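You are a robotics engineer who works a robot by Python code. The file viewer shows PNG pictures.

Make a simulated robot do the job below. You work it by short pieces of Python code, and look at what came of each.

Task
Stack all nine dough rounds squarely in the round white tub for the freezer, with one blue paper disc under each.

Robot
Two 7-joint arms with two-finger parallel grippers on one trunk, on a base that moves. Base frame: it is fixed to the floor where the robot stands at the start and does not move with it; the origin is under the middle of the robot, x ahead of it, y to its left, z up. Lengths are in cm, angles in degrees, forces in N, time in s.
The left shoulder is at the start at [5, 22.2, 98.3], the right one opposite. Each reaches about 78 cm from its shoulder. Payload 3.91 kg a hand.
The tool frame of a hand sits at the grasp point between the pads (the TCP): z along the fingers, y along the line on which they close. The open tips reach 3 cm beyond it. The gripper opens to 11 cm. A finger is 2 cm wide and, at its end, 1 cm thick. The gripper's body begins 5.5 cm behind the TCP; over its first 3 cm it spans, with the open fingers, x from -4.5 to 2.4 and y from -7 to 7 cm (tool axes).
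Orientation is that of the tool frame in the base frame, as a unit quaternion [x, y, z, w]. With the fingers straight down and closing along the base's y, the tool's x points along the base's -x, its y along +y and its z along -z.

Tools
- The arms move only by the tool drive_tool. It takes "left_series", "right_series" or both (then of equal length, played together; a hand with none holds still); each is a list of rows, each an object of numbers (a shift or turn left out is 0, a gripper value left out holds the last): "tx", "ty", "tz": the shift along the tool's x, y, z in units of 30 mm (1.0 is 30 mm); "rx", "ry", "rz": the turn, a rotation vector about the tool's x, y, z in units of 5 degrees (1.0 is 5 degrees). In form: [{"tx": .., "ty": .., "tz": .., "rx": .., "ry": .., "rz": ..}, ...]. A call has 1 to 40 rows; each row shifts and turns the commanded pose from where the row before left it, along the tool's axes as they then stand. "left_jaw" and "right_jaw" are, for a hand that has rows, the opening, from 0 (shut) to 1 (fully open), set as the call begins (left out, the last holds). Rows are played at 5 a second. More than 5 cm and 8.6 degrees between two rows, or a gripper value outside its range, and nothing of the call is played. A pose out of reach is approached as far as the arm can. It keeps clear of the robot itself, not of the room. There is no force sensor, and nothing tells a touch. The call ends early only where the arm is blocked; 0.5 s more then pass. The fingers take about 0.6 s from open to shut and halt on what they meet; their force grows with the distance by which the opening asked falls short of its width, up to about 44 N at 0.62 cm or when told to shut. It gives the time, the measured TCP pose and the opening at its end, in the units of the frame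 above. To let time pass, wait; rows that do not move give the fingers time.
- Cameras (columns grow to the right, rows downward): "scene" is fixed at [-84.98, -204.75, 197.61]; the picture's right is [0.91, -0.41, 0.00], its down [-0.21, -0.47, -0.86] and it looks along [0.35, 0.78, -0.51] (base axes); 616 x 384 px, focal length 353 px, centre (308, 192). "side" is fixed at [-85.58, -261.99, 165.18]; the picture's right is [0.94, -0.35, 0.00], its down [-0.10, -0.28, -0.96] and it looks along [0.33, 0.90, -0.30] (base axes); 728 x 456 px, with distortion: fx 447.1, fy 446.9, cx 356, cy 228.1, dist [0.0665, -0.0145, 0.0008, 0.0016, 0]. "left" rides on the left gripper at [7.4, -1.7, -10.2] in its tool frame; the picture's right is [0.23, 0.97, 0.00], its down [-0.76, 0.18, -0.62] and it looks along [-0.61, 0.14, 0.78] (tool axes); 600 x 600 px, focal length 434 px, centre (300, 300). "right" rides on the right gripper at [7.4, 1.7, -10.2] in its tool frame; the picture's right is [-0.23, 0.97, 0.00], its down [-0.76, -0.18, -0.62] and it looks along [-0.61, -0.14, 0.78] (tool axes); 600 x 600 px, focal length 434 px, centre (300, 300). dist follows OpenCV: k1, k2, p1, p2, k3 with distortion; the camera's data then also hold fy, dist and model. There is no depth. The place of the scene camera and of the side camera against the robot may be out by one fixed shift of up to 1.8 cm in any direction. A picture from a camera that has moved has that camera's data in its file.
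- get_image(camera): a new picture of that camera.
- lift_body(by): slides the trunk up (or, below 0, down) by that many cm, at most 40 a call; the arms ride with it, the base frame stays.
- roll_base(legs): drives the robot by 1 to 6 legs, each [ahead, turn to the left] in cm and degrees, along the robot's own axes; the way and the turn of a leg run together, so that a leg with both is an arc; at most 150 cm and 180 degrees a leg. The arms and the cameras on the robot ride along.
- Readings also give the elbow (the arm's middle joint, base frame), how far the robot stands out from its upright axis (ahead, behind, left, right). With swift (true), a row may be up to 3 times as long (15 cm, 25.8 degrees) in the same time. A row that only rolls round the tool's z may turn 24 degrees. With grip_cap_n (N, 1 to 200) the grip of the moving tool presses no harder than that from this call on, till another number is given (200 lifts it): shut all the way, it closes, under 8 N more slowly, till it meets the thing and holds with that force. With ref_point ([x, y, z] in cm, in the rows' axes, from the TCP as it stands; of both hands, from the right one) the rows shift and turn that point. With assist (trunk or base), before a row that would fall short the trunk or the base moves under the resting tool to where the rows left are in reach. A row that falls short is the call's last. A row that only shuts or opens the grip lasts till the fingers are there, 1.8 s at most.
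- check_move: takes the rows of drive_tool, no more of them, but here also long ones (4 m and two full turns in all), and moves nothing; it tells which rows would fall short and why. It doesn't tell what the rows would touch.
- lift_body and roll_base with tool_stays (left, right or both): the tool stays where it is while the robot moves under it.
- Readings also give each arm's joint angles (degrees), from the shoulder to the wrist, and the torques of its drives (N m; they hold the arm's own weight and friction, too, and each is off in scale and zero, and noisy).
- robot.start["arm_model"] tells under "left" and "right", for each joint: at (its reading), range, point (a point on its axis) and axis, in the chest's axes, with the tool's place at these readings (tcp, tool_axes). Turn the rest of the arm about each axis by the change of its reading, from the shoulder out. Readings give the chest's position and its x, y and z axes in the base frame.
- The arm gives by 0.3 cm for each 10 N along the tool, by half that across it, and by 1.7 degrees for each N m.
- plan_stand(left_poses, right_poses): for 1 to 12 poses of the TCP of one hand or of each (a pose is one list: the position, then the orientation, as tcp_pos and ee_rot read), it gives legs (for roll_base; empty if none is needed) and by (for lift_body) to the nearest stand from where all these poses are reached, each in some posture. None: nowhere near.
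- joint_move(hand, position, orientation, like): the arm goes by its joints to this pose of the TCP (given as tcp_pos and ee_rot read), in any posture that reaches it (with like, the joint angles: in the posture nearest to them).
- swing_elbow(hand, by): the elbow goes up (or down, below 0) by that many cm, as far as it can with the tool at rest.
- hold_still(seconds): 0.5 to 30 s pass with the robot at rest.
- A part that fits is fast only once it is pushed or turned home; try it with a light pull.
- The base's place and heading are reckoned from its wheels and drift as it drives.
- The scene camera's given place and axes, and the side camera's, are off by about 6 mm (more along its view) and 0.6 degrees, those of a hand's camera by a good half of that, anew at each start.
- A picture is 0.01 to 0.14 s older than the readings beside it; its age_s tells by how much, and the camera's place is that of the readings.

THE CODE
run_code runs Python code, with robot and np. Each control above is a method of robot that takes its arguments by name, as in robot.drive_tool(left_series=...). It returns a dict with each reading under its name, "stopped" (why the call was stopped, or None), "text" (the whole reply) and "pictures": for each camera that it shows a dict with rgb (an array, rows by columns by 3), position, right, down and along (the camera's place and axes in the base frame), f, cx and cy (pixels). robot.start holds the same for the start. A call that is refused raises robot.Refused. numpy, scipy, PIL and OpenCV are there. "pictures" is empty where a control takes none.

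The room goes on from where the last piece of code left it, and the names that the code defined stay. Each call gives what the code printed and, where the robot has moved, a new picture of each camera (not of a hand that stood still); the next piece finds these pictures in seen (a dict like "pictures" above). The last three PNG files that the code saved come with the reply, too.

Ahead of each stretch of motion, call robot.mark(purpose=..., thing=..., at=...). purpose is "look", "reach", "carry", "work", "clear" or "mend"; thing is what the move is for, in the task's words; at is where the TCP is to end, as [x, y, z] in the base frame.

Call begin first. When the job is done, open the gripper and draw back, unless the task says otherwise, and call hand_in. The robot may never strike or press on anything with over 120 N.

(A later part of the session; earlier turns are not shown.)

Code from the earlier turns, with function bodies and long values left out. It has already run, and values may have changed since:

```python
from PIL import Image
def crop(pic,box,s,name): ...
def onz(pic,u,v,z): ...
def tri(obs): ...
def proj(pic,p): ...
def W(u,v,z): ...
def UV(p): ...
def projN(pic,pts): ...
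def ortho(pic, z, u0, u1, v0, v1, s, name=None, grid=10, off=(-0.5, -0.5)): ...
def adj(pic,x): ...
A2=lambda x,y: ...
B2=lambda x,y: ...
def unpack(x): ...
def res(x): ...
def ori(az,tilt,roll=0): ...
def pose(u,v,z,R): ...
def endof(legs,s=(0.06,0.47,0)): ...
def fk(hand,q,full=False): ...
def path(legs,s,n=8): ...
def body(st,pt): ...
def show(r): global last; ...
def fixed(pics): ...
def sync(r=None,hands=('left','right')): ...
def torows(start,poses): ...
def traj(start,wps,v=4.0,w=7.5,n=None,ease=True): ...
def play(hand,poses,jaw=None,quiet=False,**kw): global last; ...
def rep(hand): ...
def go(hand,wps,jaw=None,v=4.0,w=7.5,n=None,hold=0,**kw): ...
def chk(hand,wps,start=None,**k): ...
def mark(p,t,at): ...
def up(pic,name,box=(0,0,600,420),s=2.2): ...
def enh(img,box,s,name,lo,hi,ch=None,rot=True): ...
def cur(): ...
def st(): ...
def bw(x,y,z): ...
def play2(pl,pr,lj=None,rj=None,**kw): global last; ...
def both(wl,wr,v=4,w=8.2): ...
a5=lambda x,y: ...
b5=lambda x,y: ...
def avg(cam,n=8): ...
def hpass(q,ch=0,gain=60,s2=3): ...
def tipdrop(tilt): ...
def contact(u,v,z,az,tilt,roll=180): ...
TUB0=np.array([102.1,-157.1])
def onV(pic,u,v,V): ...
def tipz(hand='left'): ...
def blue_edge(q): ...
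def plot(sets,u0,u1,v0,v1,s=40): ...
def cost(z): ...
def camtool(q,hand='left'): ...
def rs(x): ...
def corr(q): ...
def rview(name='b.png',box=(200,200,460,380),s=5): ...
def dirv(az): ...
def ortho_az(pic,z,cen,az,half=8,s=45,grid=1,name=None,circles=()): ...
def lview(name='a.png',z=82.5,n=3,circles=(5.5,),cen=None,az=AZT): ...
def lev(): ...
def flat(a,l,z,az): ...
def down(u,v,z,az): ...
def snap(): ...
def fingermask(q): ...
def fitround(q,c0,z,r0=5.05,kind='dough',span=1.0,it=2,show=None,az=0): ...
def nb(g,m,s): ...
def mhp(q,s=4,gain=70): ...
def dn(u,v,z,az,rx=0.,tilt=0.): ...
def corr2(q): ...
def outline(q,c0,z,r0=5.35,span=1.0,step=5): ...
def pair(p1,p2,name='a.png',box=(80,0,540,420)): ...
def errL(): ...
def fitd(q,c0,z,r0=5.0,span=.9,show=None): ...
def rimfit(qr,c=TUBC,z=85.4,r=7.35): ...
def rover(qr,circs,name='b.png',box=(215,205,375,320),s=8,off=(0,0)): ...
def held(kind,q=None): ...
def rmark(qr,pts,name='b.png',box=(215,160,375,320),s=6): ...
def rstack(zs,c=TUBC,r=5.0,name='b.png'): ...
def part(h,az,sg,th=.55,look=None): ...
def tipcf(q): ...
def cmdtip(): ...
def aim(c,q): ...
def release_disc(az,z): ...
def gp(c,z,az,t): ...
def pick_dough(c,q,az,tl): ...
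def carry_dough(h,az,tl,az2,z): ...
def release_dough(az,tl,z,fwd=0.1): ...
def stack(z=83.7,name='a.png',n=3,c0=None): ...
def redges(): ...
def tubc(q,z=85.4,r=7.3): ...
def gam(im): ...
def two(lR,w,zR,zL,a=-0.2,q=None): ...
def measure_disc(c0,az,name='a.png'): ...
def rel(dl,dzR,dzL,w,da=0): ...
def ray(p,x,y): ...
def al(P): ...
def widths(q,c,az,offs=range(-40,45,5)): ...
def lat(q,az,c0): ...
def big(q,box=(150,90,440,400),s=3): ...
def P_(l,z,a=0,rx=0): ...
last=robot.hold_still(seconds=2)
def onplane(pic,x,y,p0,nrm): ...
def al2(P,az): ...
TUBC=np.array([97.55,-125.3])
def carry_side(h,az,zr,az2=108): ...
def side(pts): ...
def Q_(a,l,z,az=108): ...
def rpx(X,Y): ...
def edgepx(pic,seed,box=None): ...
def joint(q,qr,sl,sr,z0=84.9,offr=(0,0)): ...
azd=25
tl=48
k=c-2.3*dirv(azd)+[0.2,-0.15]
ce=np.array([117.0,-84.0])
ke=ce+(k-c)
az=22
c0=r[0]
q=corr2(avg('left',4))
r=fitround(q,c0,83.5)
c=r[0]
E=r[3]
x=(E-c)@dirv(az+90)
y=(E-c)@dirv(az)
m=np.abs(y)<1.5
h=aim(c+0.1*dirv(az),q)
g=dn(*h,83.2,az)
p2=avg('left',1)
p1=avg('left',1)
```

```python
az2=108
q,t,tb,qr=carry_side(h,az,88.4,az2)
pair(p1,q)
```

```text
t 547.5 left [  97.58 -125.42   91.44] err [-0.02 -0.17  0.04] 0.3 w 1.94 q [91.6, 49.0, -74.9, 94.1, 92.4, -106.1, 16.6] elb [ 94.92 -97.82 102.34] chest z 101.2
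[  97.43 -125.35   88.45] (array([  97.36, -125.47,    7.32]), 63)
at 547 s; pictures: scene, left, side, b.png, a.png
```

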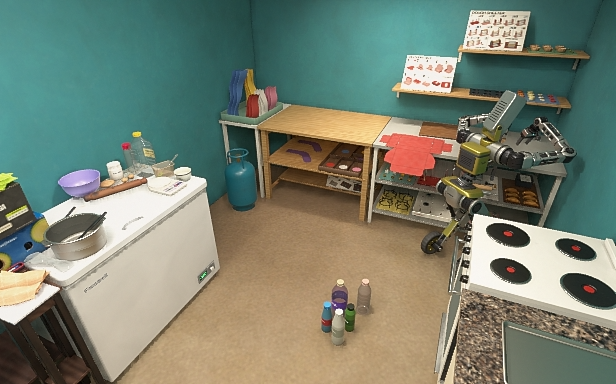

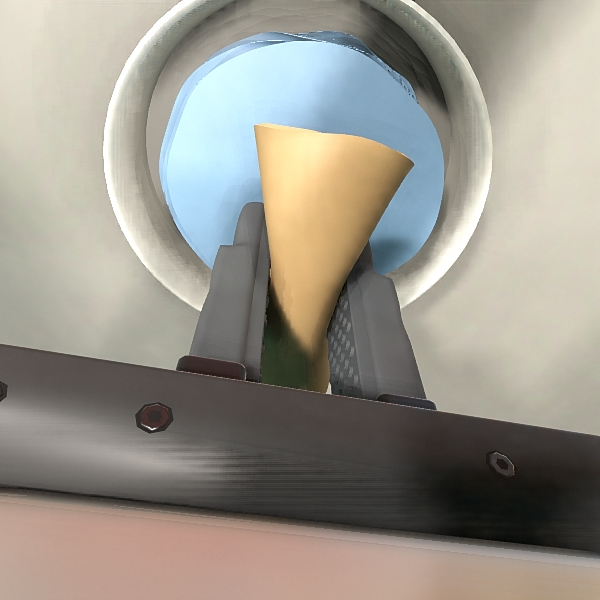

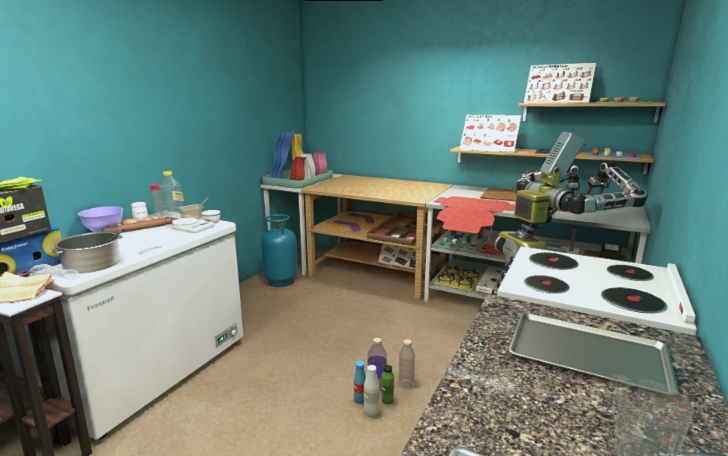

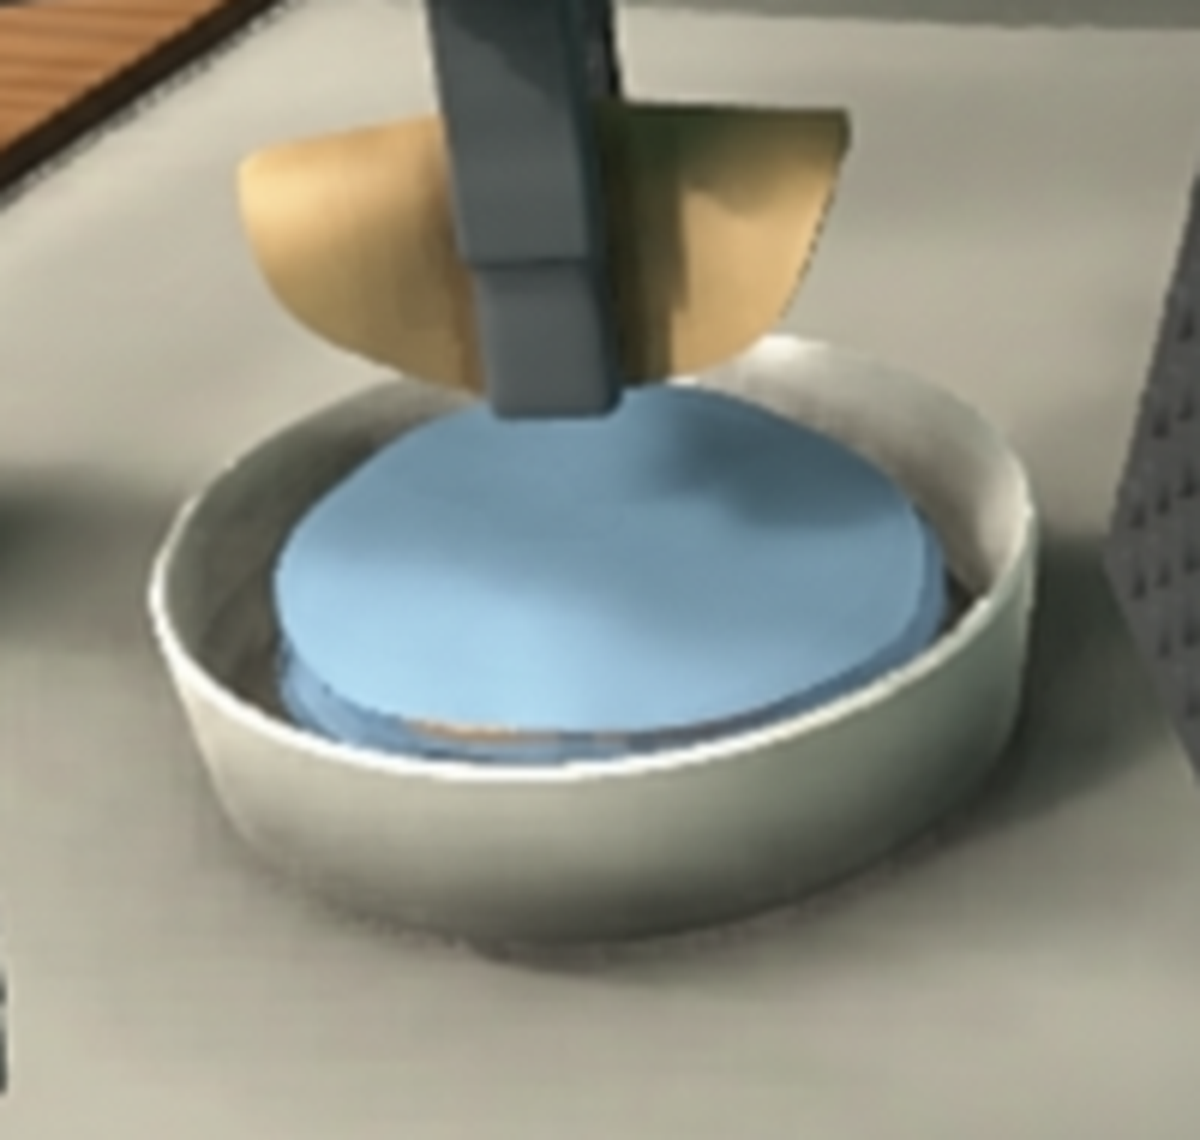

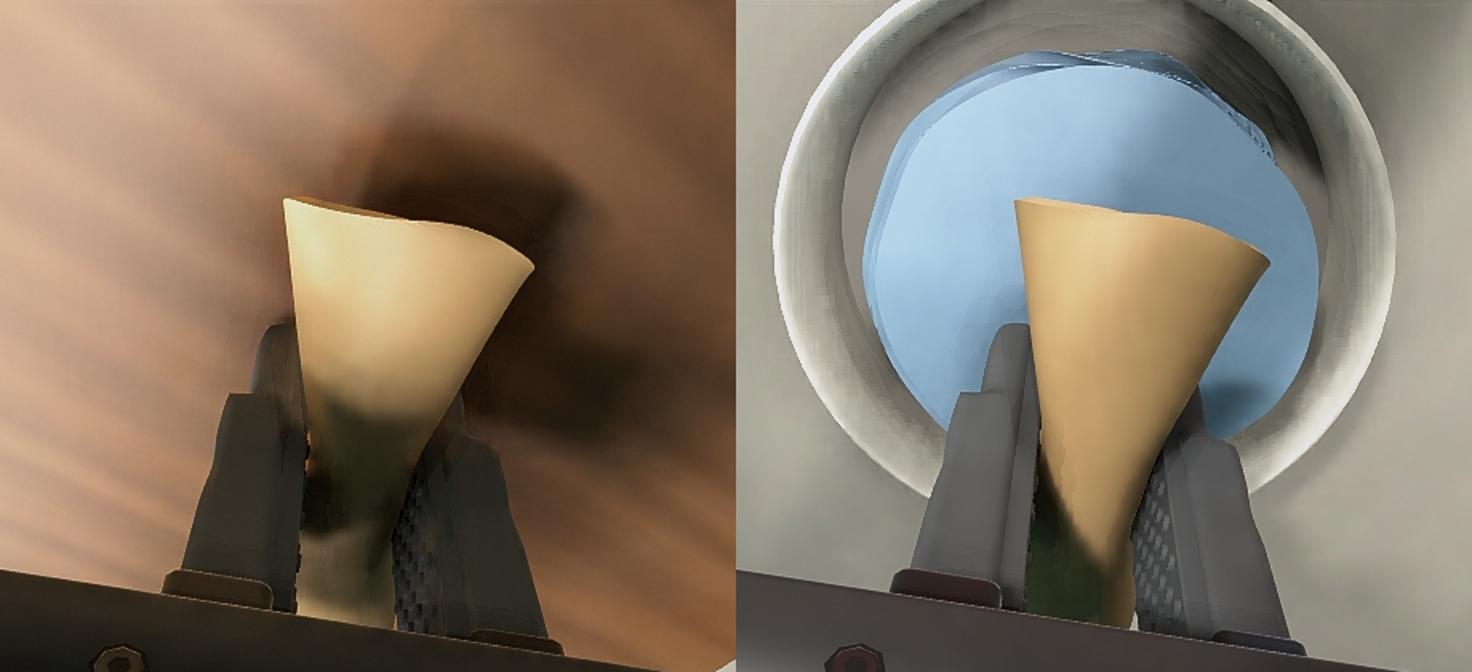

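```python
side({'endL':(242,160),'endR':(850,112),'mid':(530,105),'tipL':(495,418),'tipR':(620,415)})
PL=al2(onplane(qr,*rpx(242,160),t[:2],dirv(az2+90)),az2);PR=al2(onplane(qr,*rpx(850,112),t[:2],dirv(az2+90)),az2)
tp=al2(W(*t),az2);midl=(PL[0]+PR[0])/2;print(midl,tp)
sh=np.clip(-0.6*midl,-.4,.4)
cm=cmdtip()[:2]+sh*dirv(az2)+(-tp[1]-0.12)*dirv(az2+90)
g=dn(*cm,88.2,az2)
go('left',[g],v=1,quiet=True)
mark('clear','dough round',g[0])
go('left',[g],jaw=1.0,hold=1)
q,dc=stack(85.1);print(tubc(q))
qr=avg('right',4);print(joint(q,qr,(290,150),(303,272),offr=(0,-1.3)).round(2))
rstack((85.2,),c=TUBC)
Image.fromarray(q['rgb']).save('c.png')
```

```text
endL [ 4.88 -0.1  92.36]
endR [-4.79 -0.1  92.62]
mid [ 0.14 -0.1  93.02]
tipL [ 0.9   2.   88.66]
tipR [-1.07  2.   88.64]
tips [ 0.09 -0.1  88.45]
0.04499999999999993 [ 0.09 -0.1  88.45]
t 549.4 left [  97.72 -125.54   91.2 ] err [ 0.09 -0.27  0.  ] 0.3 w 10.95 q [91.4, 48.9, -74.9, 94.0, 92.2, -105.8, 16.3] elb [ 94.85 -97.94 102.26] chest z 101.19
tips [  97.51 -125.42   88.37] dough [-0.07 -0.  ] 4.89 90 paper [-0.11  0.04] 5.56 86
(array([  97.4 , -125.45,    7.36]), 76)
[  97.54 -125.43   84.98    4.95    0.01    0.06]
at 549 s; pictures: scene, left, side, a.png, b.png, c.png
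```

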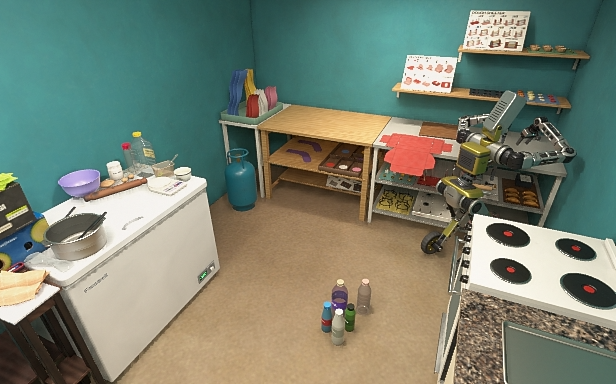

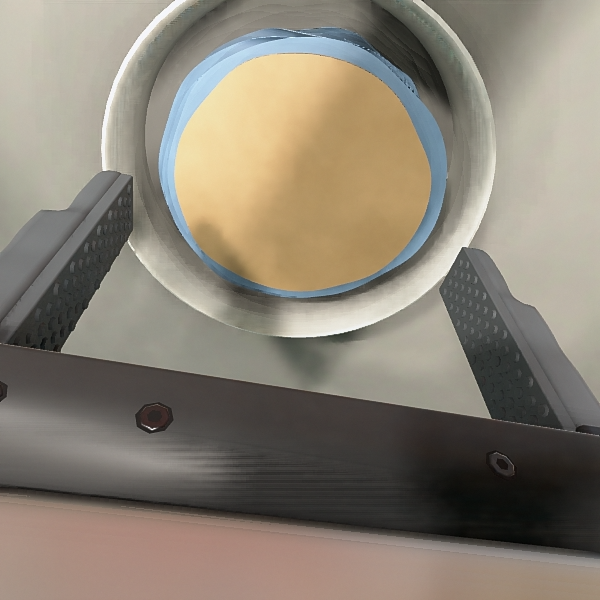

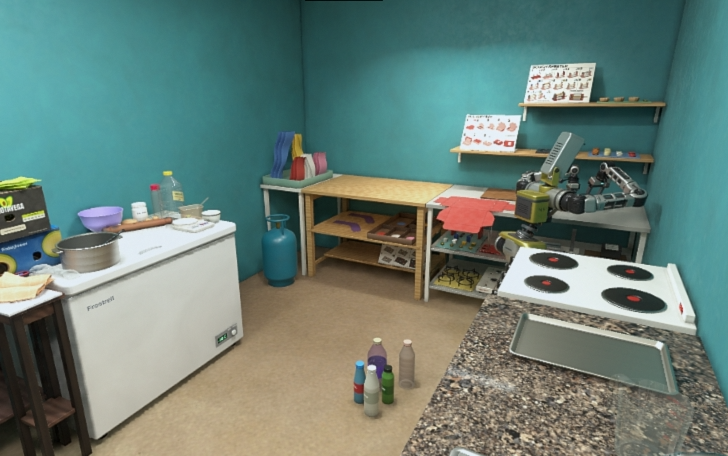

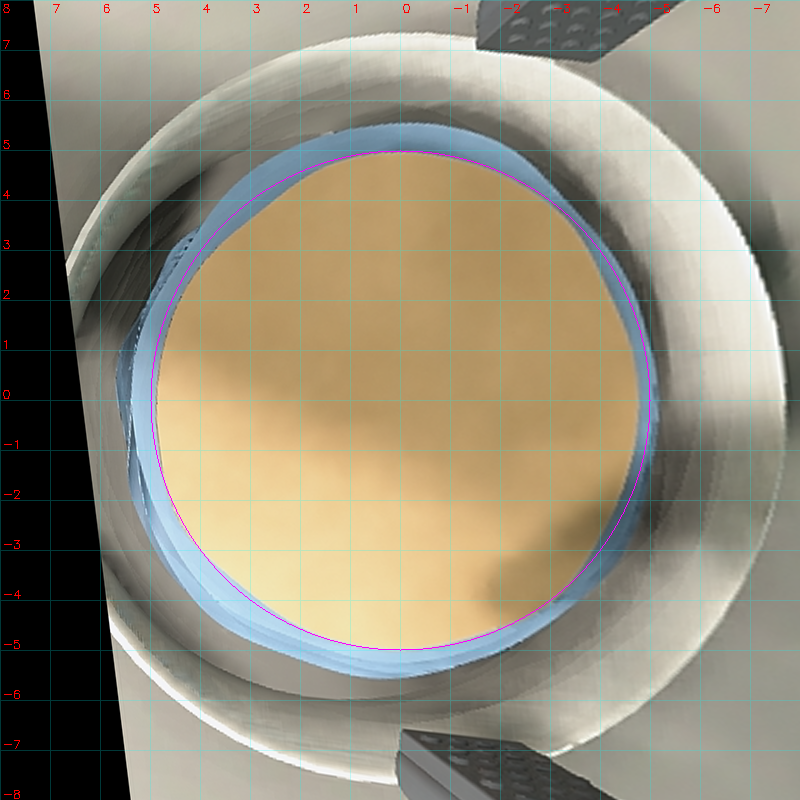

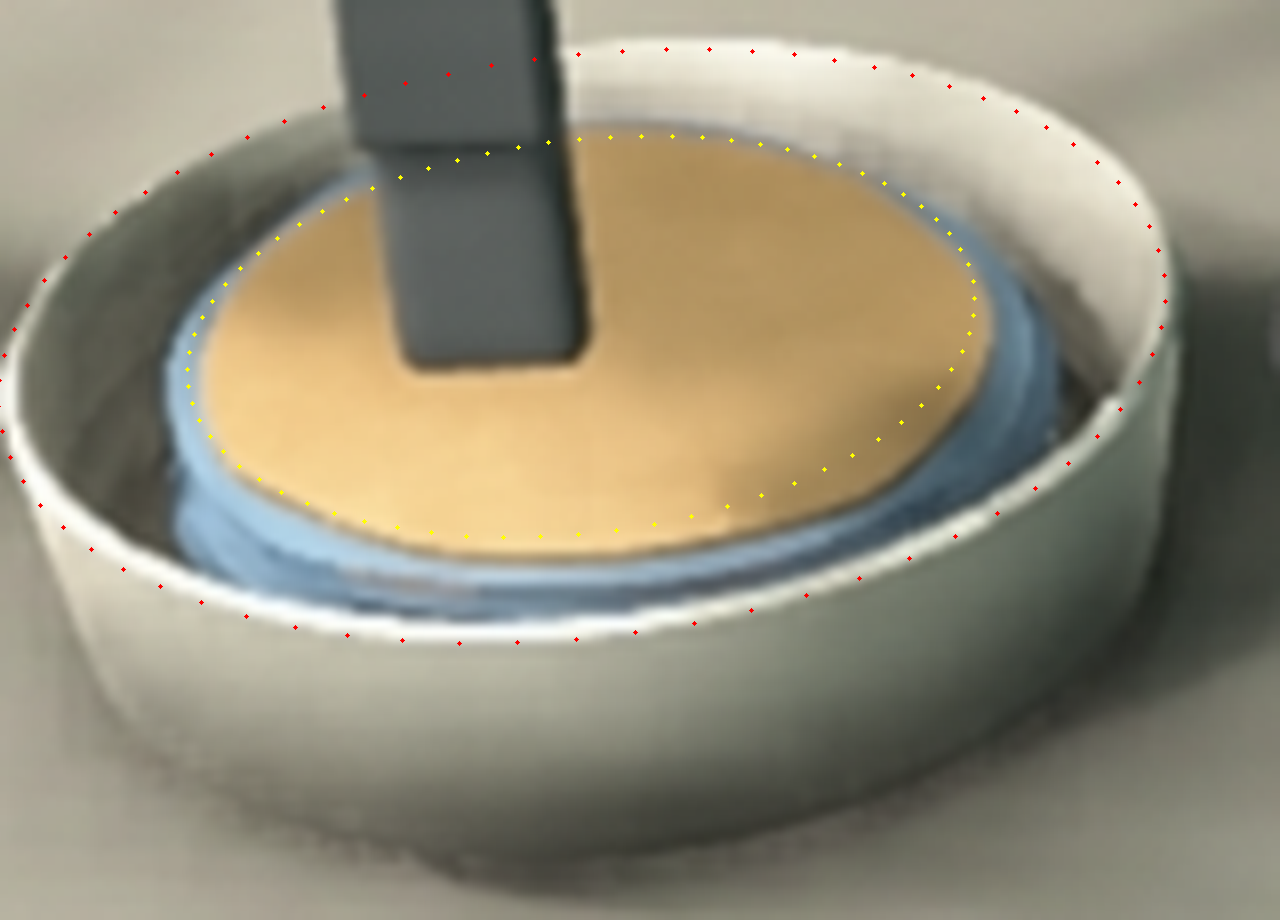

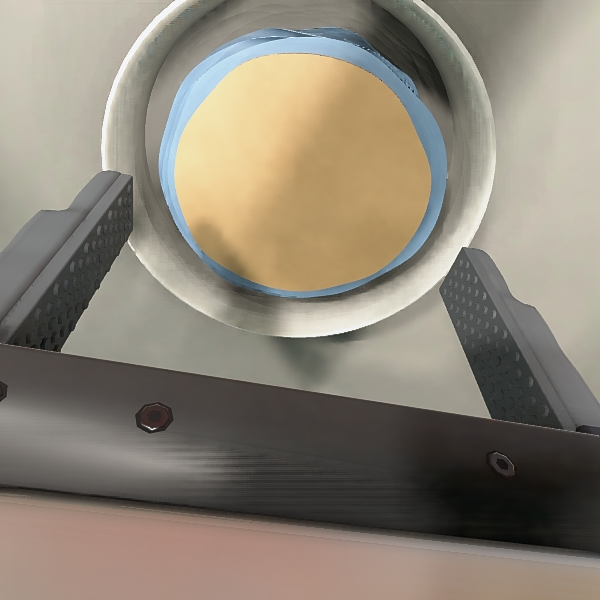

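```python
T1=np.array([97.45,-125.42]);T0=np.array(TUB0[:2],float);print(T0)
dv=(T0-T1)/np.linalg.norm(T0-T1);azp=np.degrees(np.arctan2(dv[1],dv[0]));Lp=np.linalg.norm(T0-T1);print(azp,Lp)
tp_=24
def PP(s,z,t=tp_): return contact(*(T1+dv*s),z,azp,t,0)
wl=[PP(-5.5,88.3,12),PP(-9.6,86.0,22),PP(-9.3,82.65)]
chk('left',wl+[PP(Lp/2-8,82.65),PP(Lp-8,82.65),PP(Lp-11,86)])
s0,sd0=fixed(robot.start['pictures']);s1,sd1=fixed({'scene':avg('scene',4),'side':avg('side',4)})
a=np.hstack([s0['rgb'][120:200,360:490],s1['rgb'][120:200,360:490]]);b=np.hstack([sd0['rgb'][175:255,420:550],sd1['rgb'][175:255,420:550]])
Image.fromarray(np.vstack([a,b])).resize((260*6,160*6),Image.LANCZOS).save('a.png')
```

```text
[ 102.1 -157.1]
-81.64973474297402 32.019445654164585
every row is in reach
at 549 s; pictures: scene, side, a.png
```

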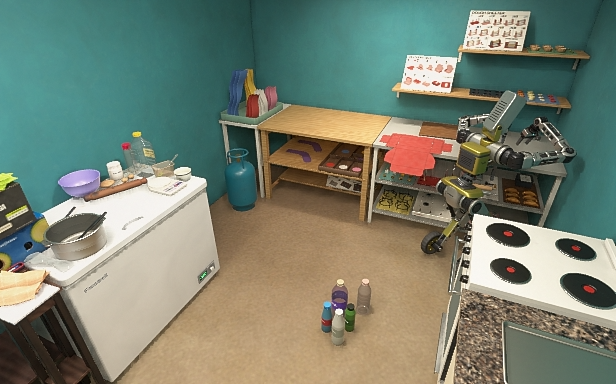

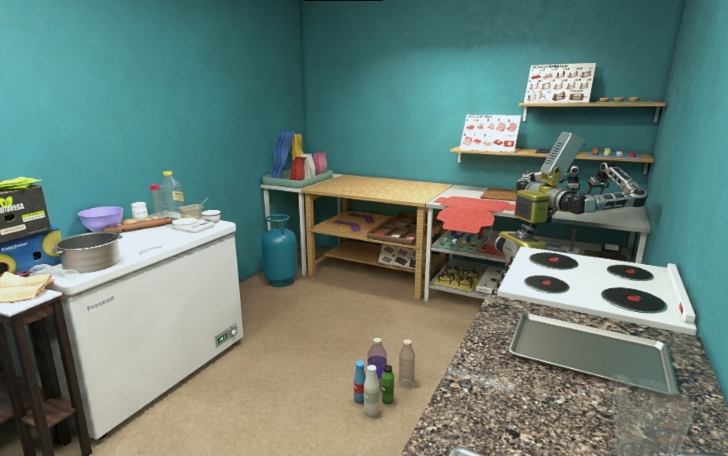

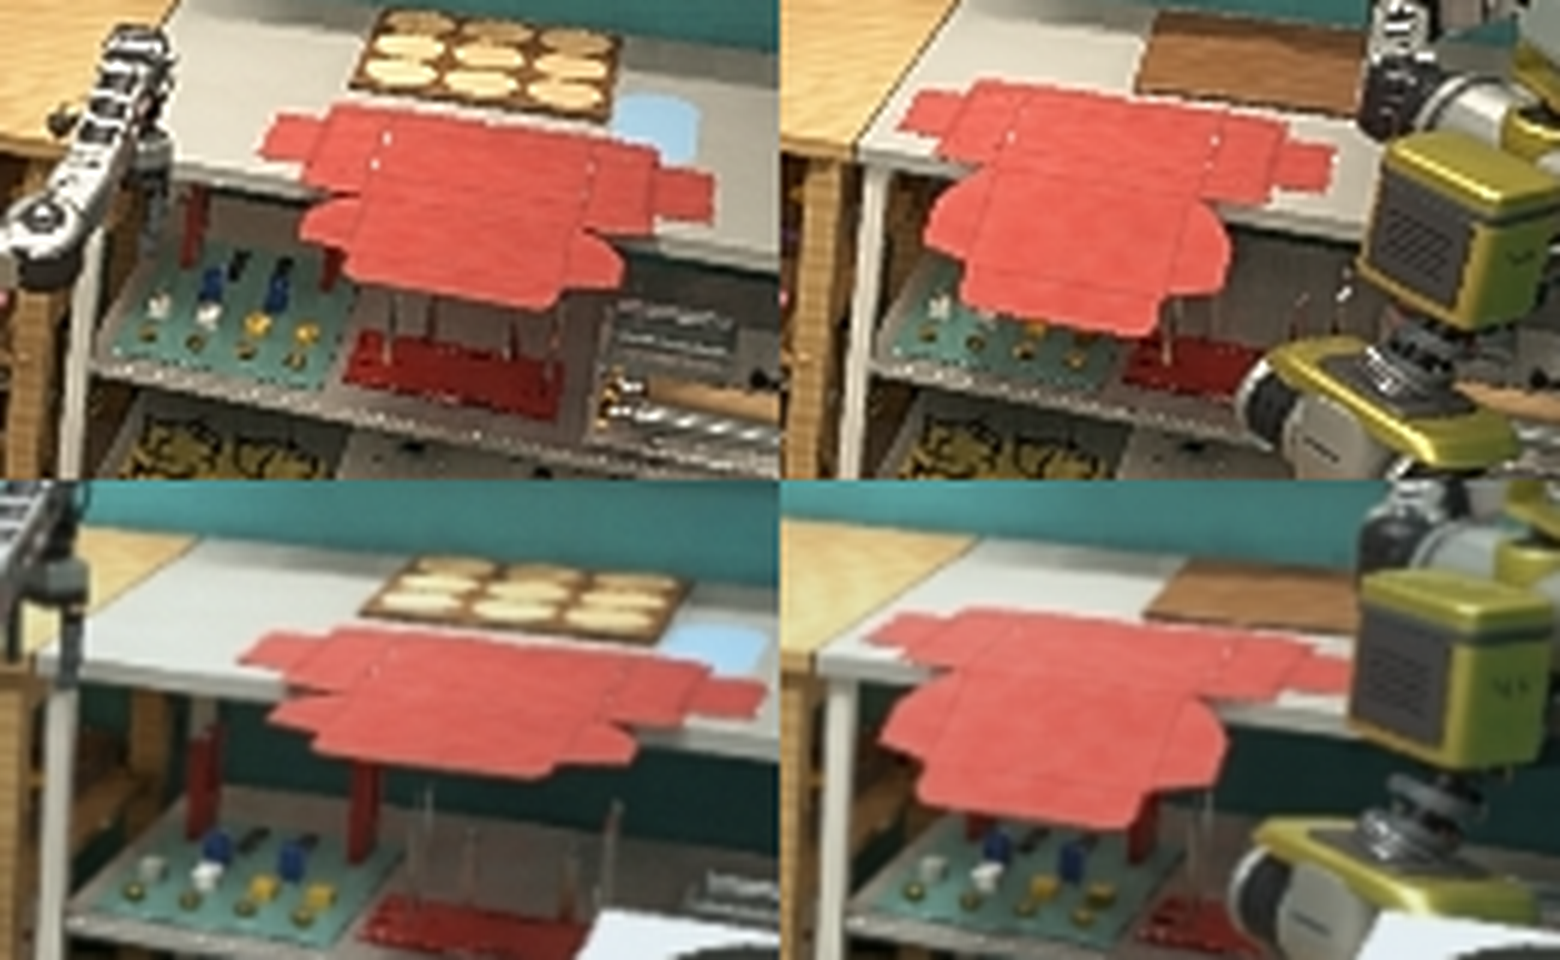

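```python
mark('reach','round white tub',PP(-8.3,82.65)[0])
go('left',wl,jaw=0.6,v=2.6)
p1=corr2(avg('left',2));print(tipcf(p1),tubc(p1),lev())
Image.fromarray(p1['rgb']).save('a.png')
qr=avg('right',3);Image.fromarray(qr['rgb'][180:370,220:460]).rotate(180).resize((1200,950),Image.LANCZOS).save('b.png')
```

```text
t 551.3 left [  95.7  -115.9    85.89] err [-0.35  0.02  0.09] 0.2 w 6.6 q [76.0, 85.5, -69.9, 124.1, 92.6, -71.6, -0.2] elb [ 88.18 -80.57 100.33] chest z 100.55
[  95.82 -117.01   83.2 ] (array([  97.65, -125.87,    7.35]), 13) -0.01
at 551 s; pictures: scene, left, side, a.png, b.png
```

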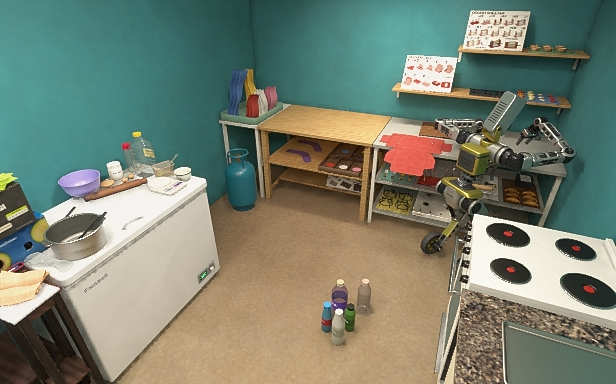

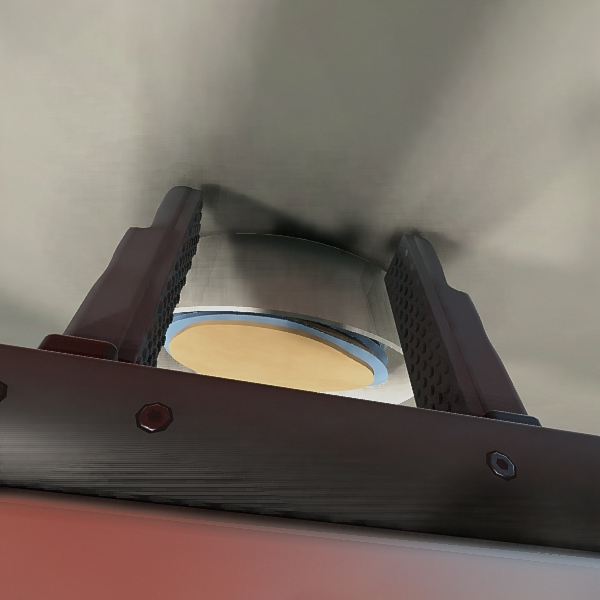

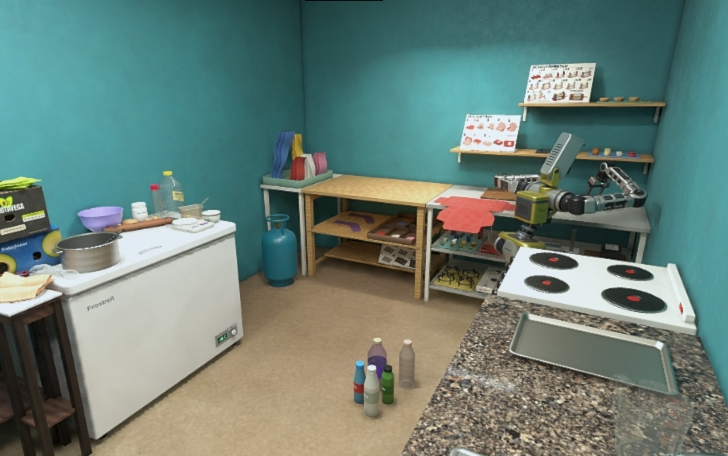

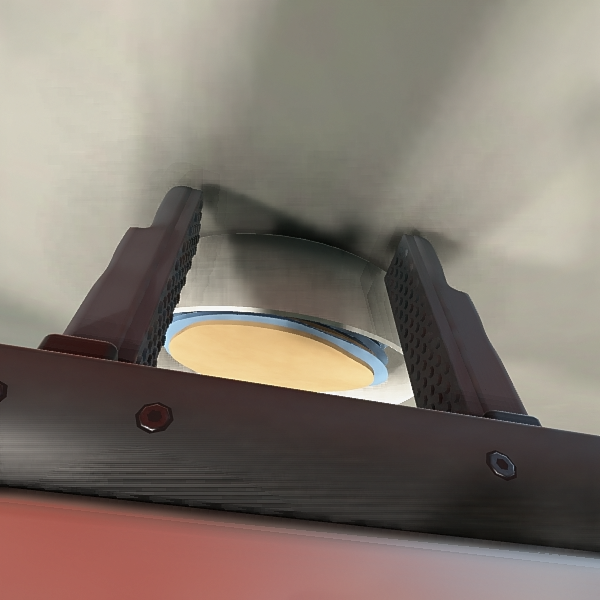

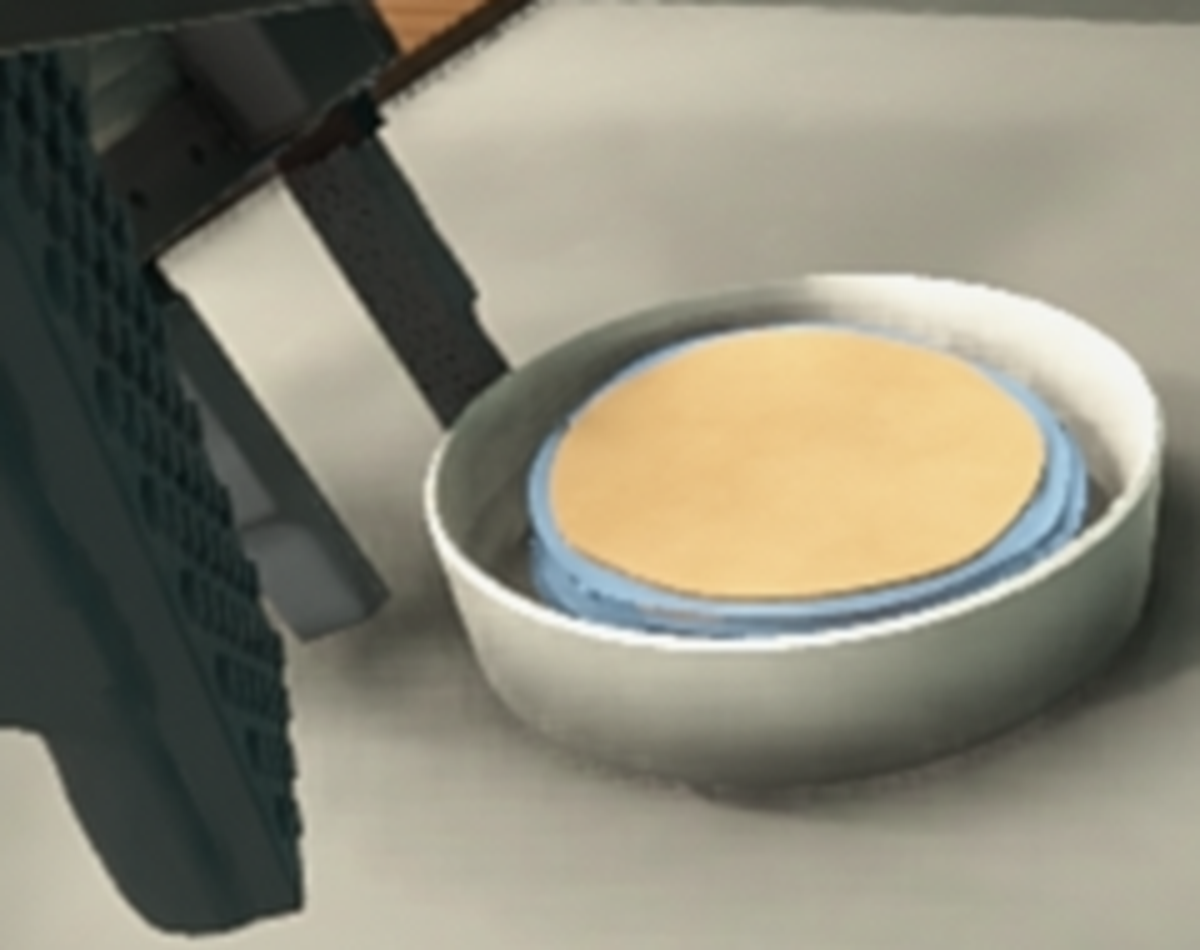

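```python
def PQ(s,z=82.62,t=tp_): return contact(*(T1+[0.28,0.04]+dv*s),z,azp,t,0)
mark('carry','round white tub',PQ(Lp-8)[0])
ss=[-8.9,-8.5,-8.1,-7.7,-7.2,-6.5,-5.6,-4.6,-3.7,-3.0,-2.6]
play('left',[PQ(s) for s in ss])
p2=corr2(avg('left',2));pair(p1,p2,box=(100,150,480,440))
qr=avg('right',3);Image.fromarray(qr['rgb'][180:370,170:410]).rotate(180).resize((1200,950),Image.LANCZOS).save('b.png')
```

```text
t 553.8 left [  97.18 -122.62   86.03] err [-0.13 -0.12  0.26] 0.1 w 6.63 q [77.1, 70.6, -69.5, 114.9, 87.6, -75.5, 4.9] elb [ 92.45 -86.61  98.53] chest z 100.55
at 554 s; pictures: scene, left, side, a.png, b.png
```

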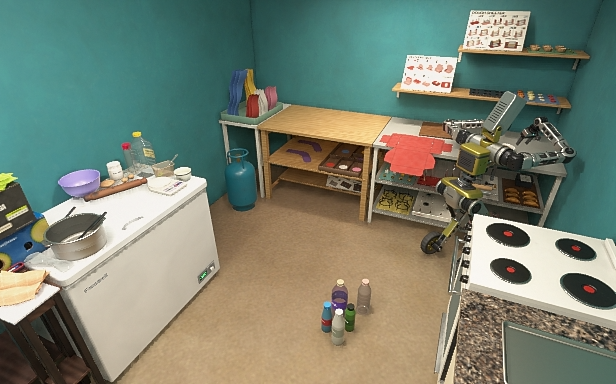

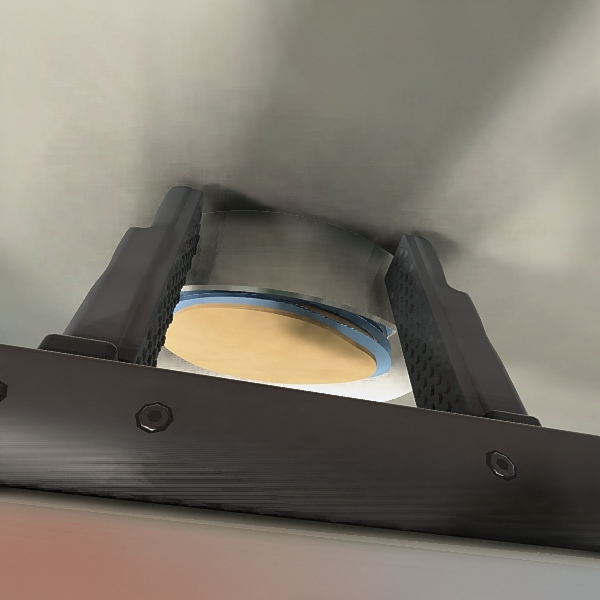

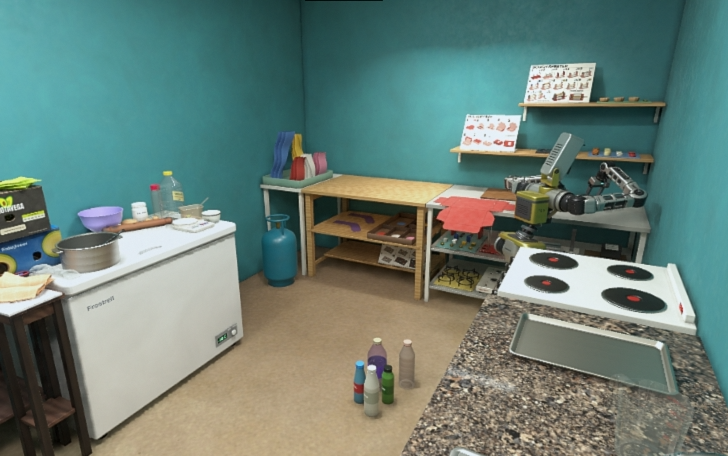

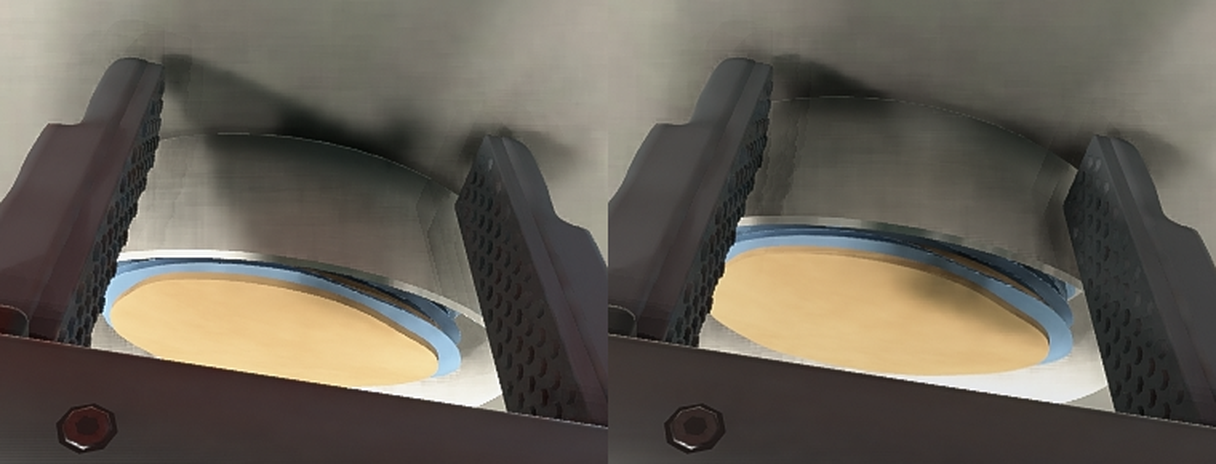

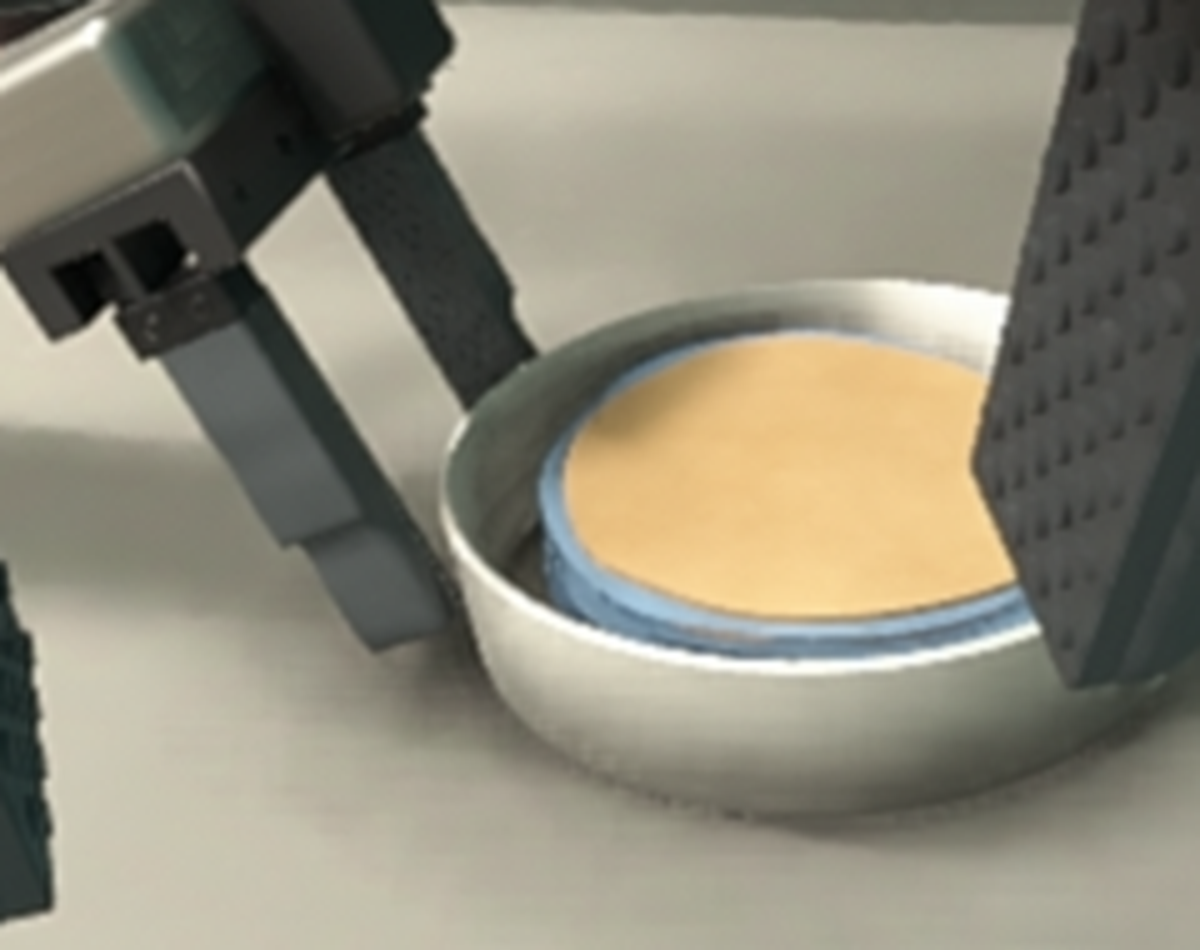

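```python
wt=np.r_[0.35,0.7,1.1,[1.5]*15,1.1,0.7,0.35];ss=-2.6+np.cumsum(wt)/wt.sum()*(Lp-8.15+2.6)
play('left',[PQ(s) for s in ss])
p3=corr2(avg('left',2));pair(p2,p3,box=(100,150,480,440));print(tipcf(p3))
qr=avg('right',3);Image.fromarray(qr['rgb']).rotate(180).resize((1000,1000),Image.LANCZOS).save('b.png')
s1,sd1=fixed({'scene':avg('scene',4),'side':avg('side',4)})
a=np.hstack([s0['rgb'][120:180,500:600],s1['rgb'][120:180,500:600]]);b=np.hstack([sd0['rgb'][185:245,560:660],sd1['rgb'][185:245,560:660]])
Image.fromarray(np.vstack([a,b])).resize((200*7,120*7),Image.LANCZOS).save('c.png')
```

```text
t 558.9 left [ 100.99 -148.74   86.06] err [-0.16 -0.05  0.29] 0.2 w 6.61 q [87.1, 16.6, -75.5, 50.6, 81.7, -74.8, -6.0] elb [  90.94 -114.04   99.39] chest z 100.47
[ 101.08 -149.85   83.26]
at 559 s; pictures: scene, left, side, a.png, b.png, c.png
```

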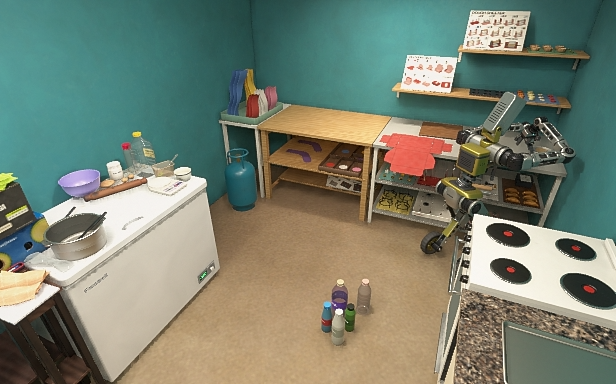

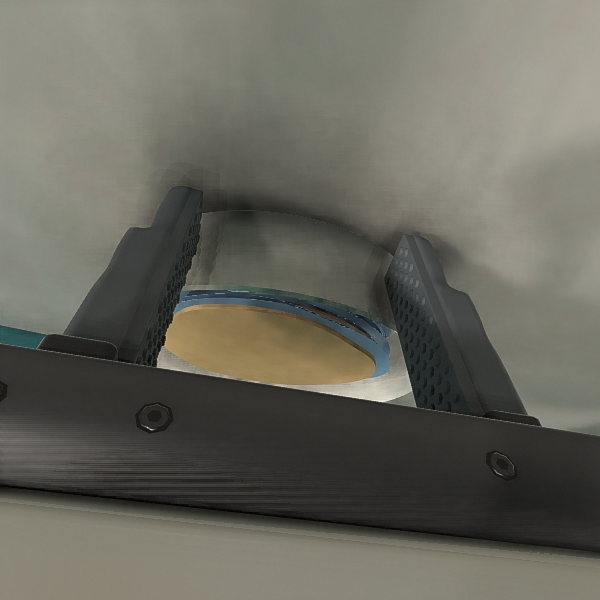

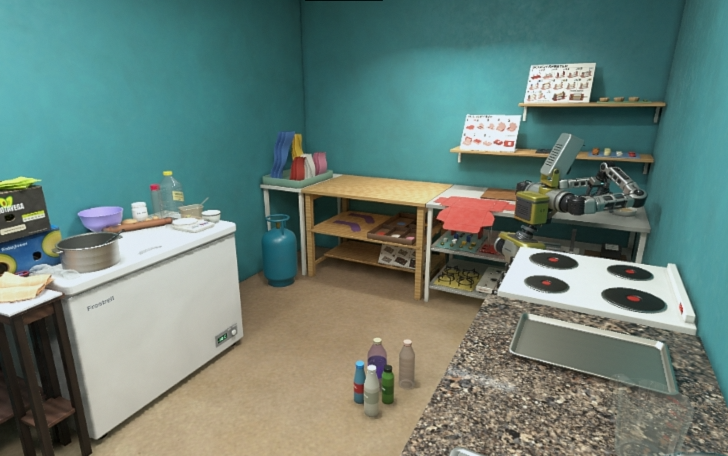

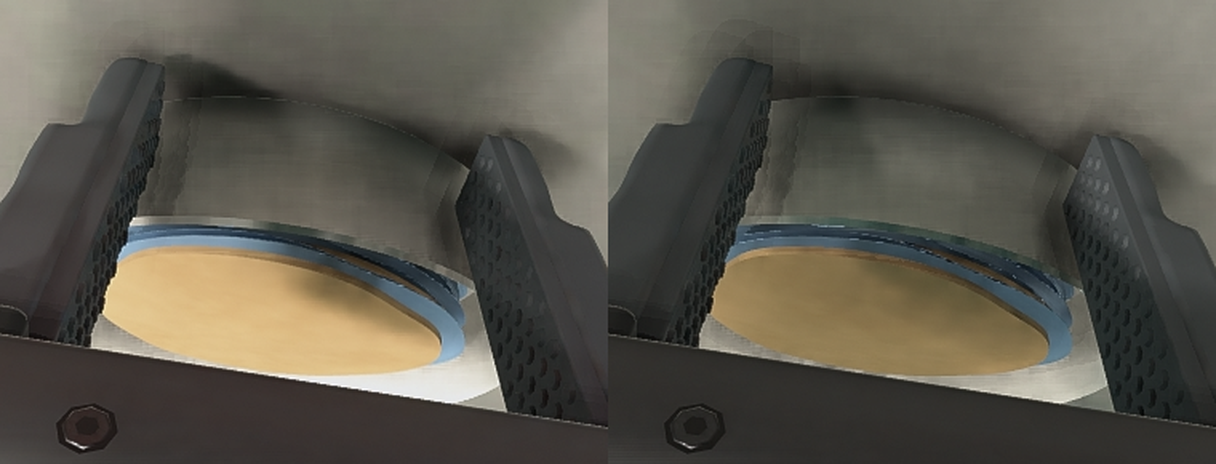

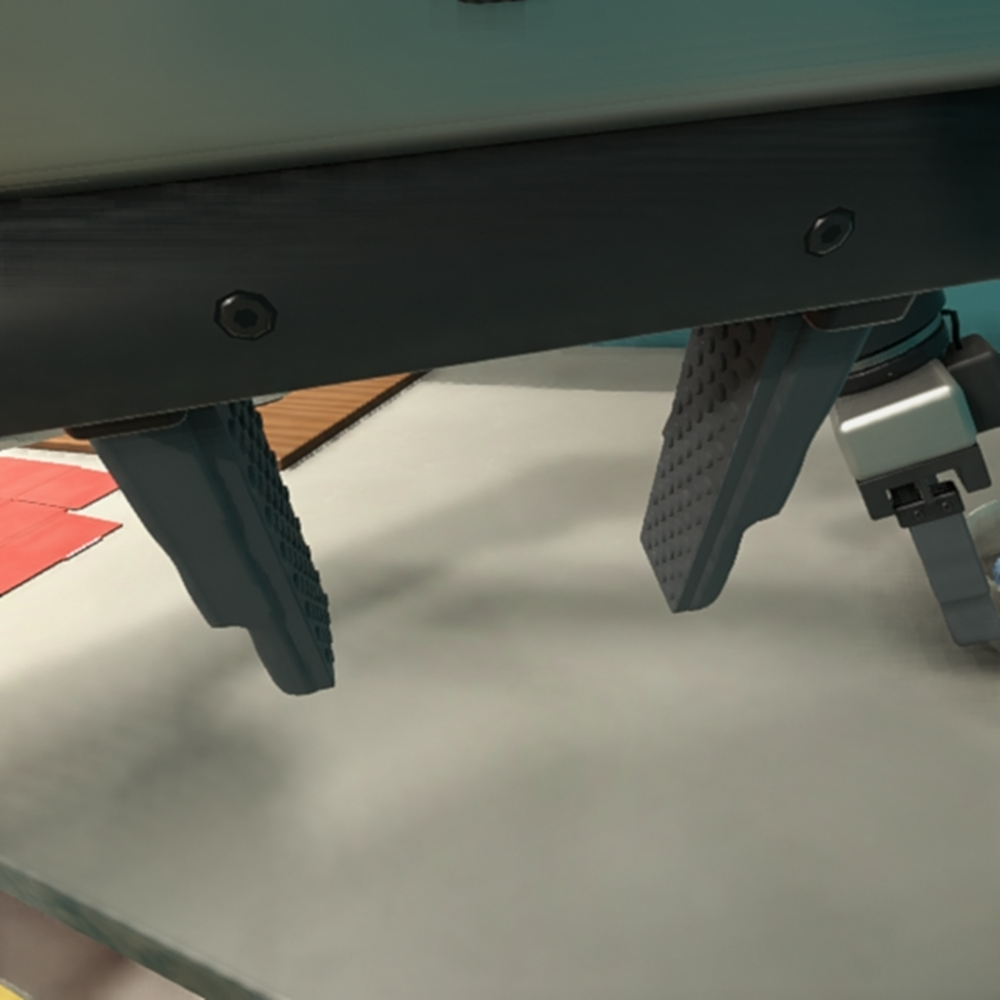

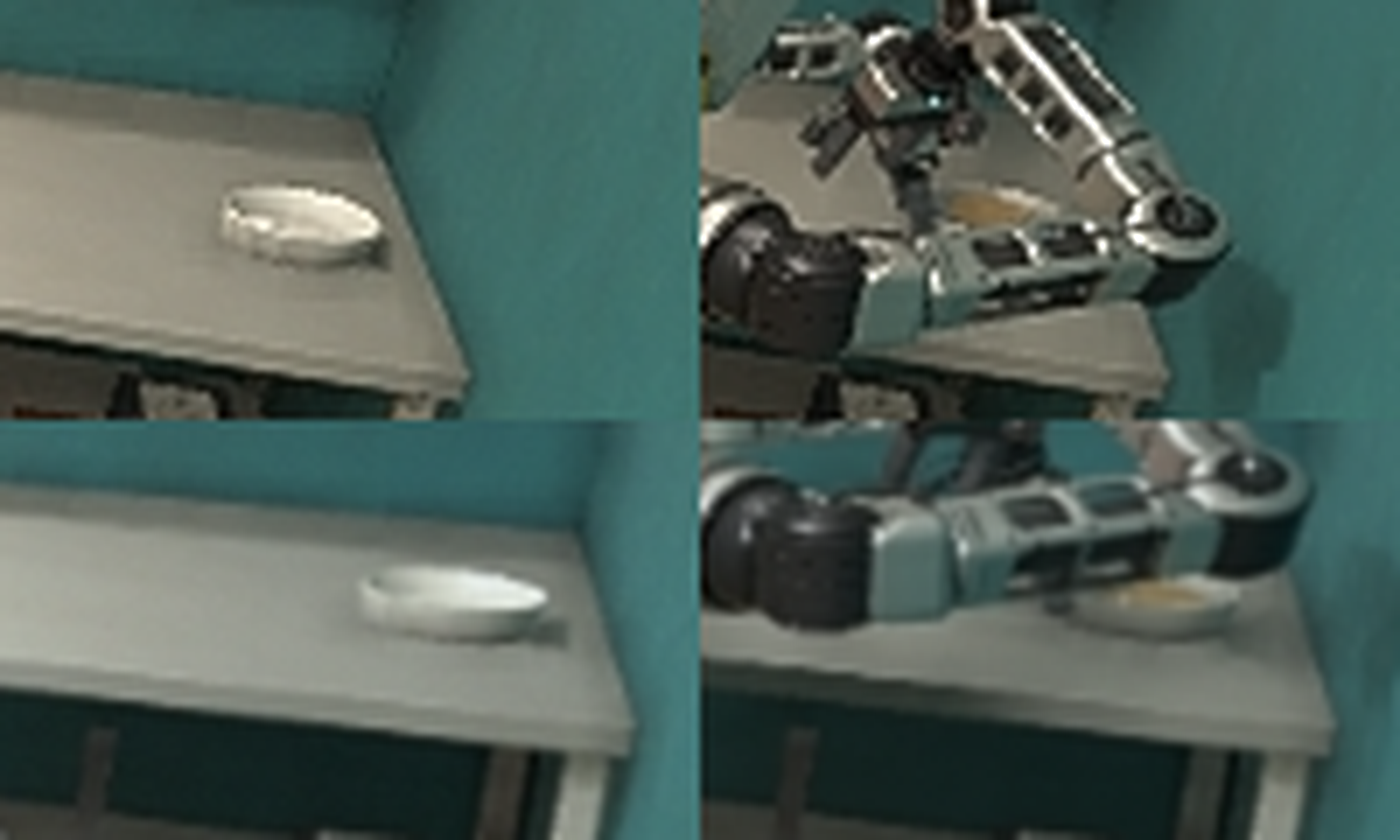

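```python
e_=PQ(Lp-9.0,91.5,20)
mark('clear','round white tub',e_[0])
go('left',[PQ(Lp-9.3,83.3),PQ(Lp-10.0,87,23),e_],v=2.2)
q=corr2(avg('left',4));print(tipcf(q))
TUBC_old=TUBC.copy();TUBC=T0.copy();tb=tubc(q);print(tb)
print(fitd(q,T0,85.0,span=1.2)[:3])
ortho_az(q,85.1,tb[0][:2],0,9,45,name='a.png',circles=(5.0,7.35))
print(last['text'][:1500])
```

```text
t 560.5 left [ 100.77 -148.14   94.73] err [-0.29 -0.07  0.07] 0.3 w 6.61 q [96.9, 11.2, -72.7, 40.0, 83.7, -87.3, -9.8] elb [  89.59 -116.08  104.63] chest z 100.47
[ 100.91 -149.05   92.1 ]
(array([ 102.11, -157.03,    7.34]), 52)
(array([ 102.12, -156.81]), np.float64(4.80333097945254), 67)
time_s: 560.5
left_tcp_pos: [174.01, -42.66, 94.73]
left_ee_rot: [0.333, 0.926, -0.061, 0.164]
left_width: 6.61
left_joint angles: [96.9, 11.2, -72.7, 40.0, 83.7, -87.3, -9.8]
left_joint torques: [11.63, -0.02, 4.15, 1.59, -0.03, 0.27, 0.04]
left_elbow: [144.25, -26.32, 104.63]
right_tcp_pos: [147.29, -53.61, 100.75]
right_ee_rot: [-0.619, 0.755, 0.139, 0.167]
right_width: 6.65
right_joint angles: [97.9, 27.0, -64.3, 105.5, 104.5, -90.8, 3.7]
right_joint torques: [11.25, -0.24, 5.73, -1.6, -0.01, 0.45, -0.01]
right_elbow: [140.67, -86.64, 105.14]
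left joints allow a turn about the tool's z of: [160.0, -180.0]
trunk travel left (down, up): [-24.6, 23.6]
robot x, y, heading: [109.36, -51.95, -1.1]
stands out: [68.8, 29.3, 33.1, 40.8]
chest position: [109.27, -52.17, 100.47]
chest axes: [[0.9999, -0.0169, 0.0], [0.0169, 0.9999, 0.0001], [0.0, -0.0001, 1.0]]
at 560 s; pictures: scene, left, side, a.png
```

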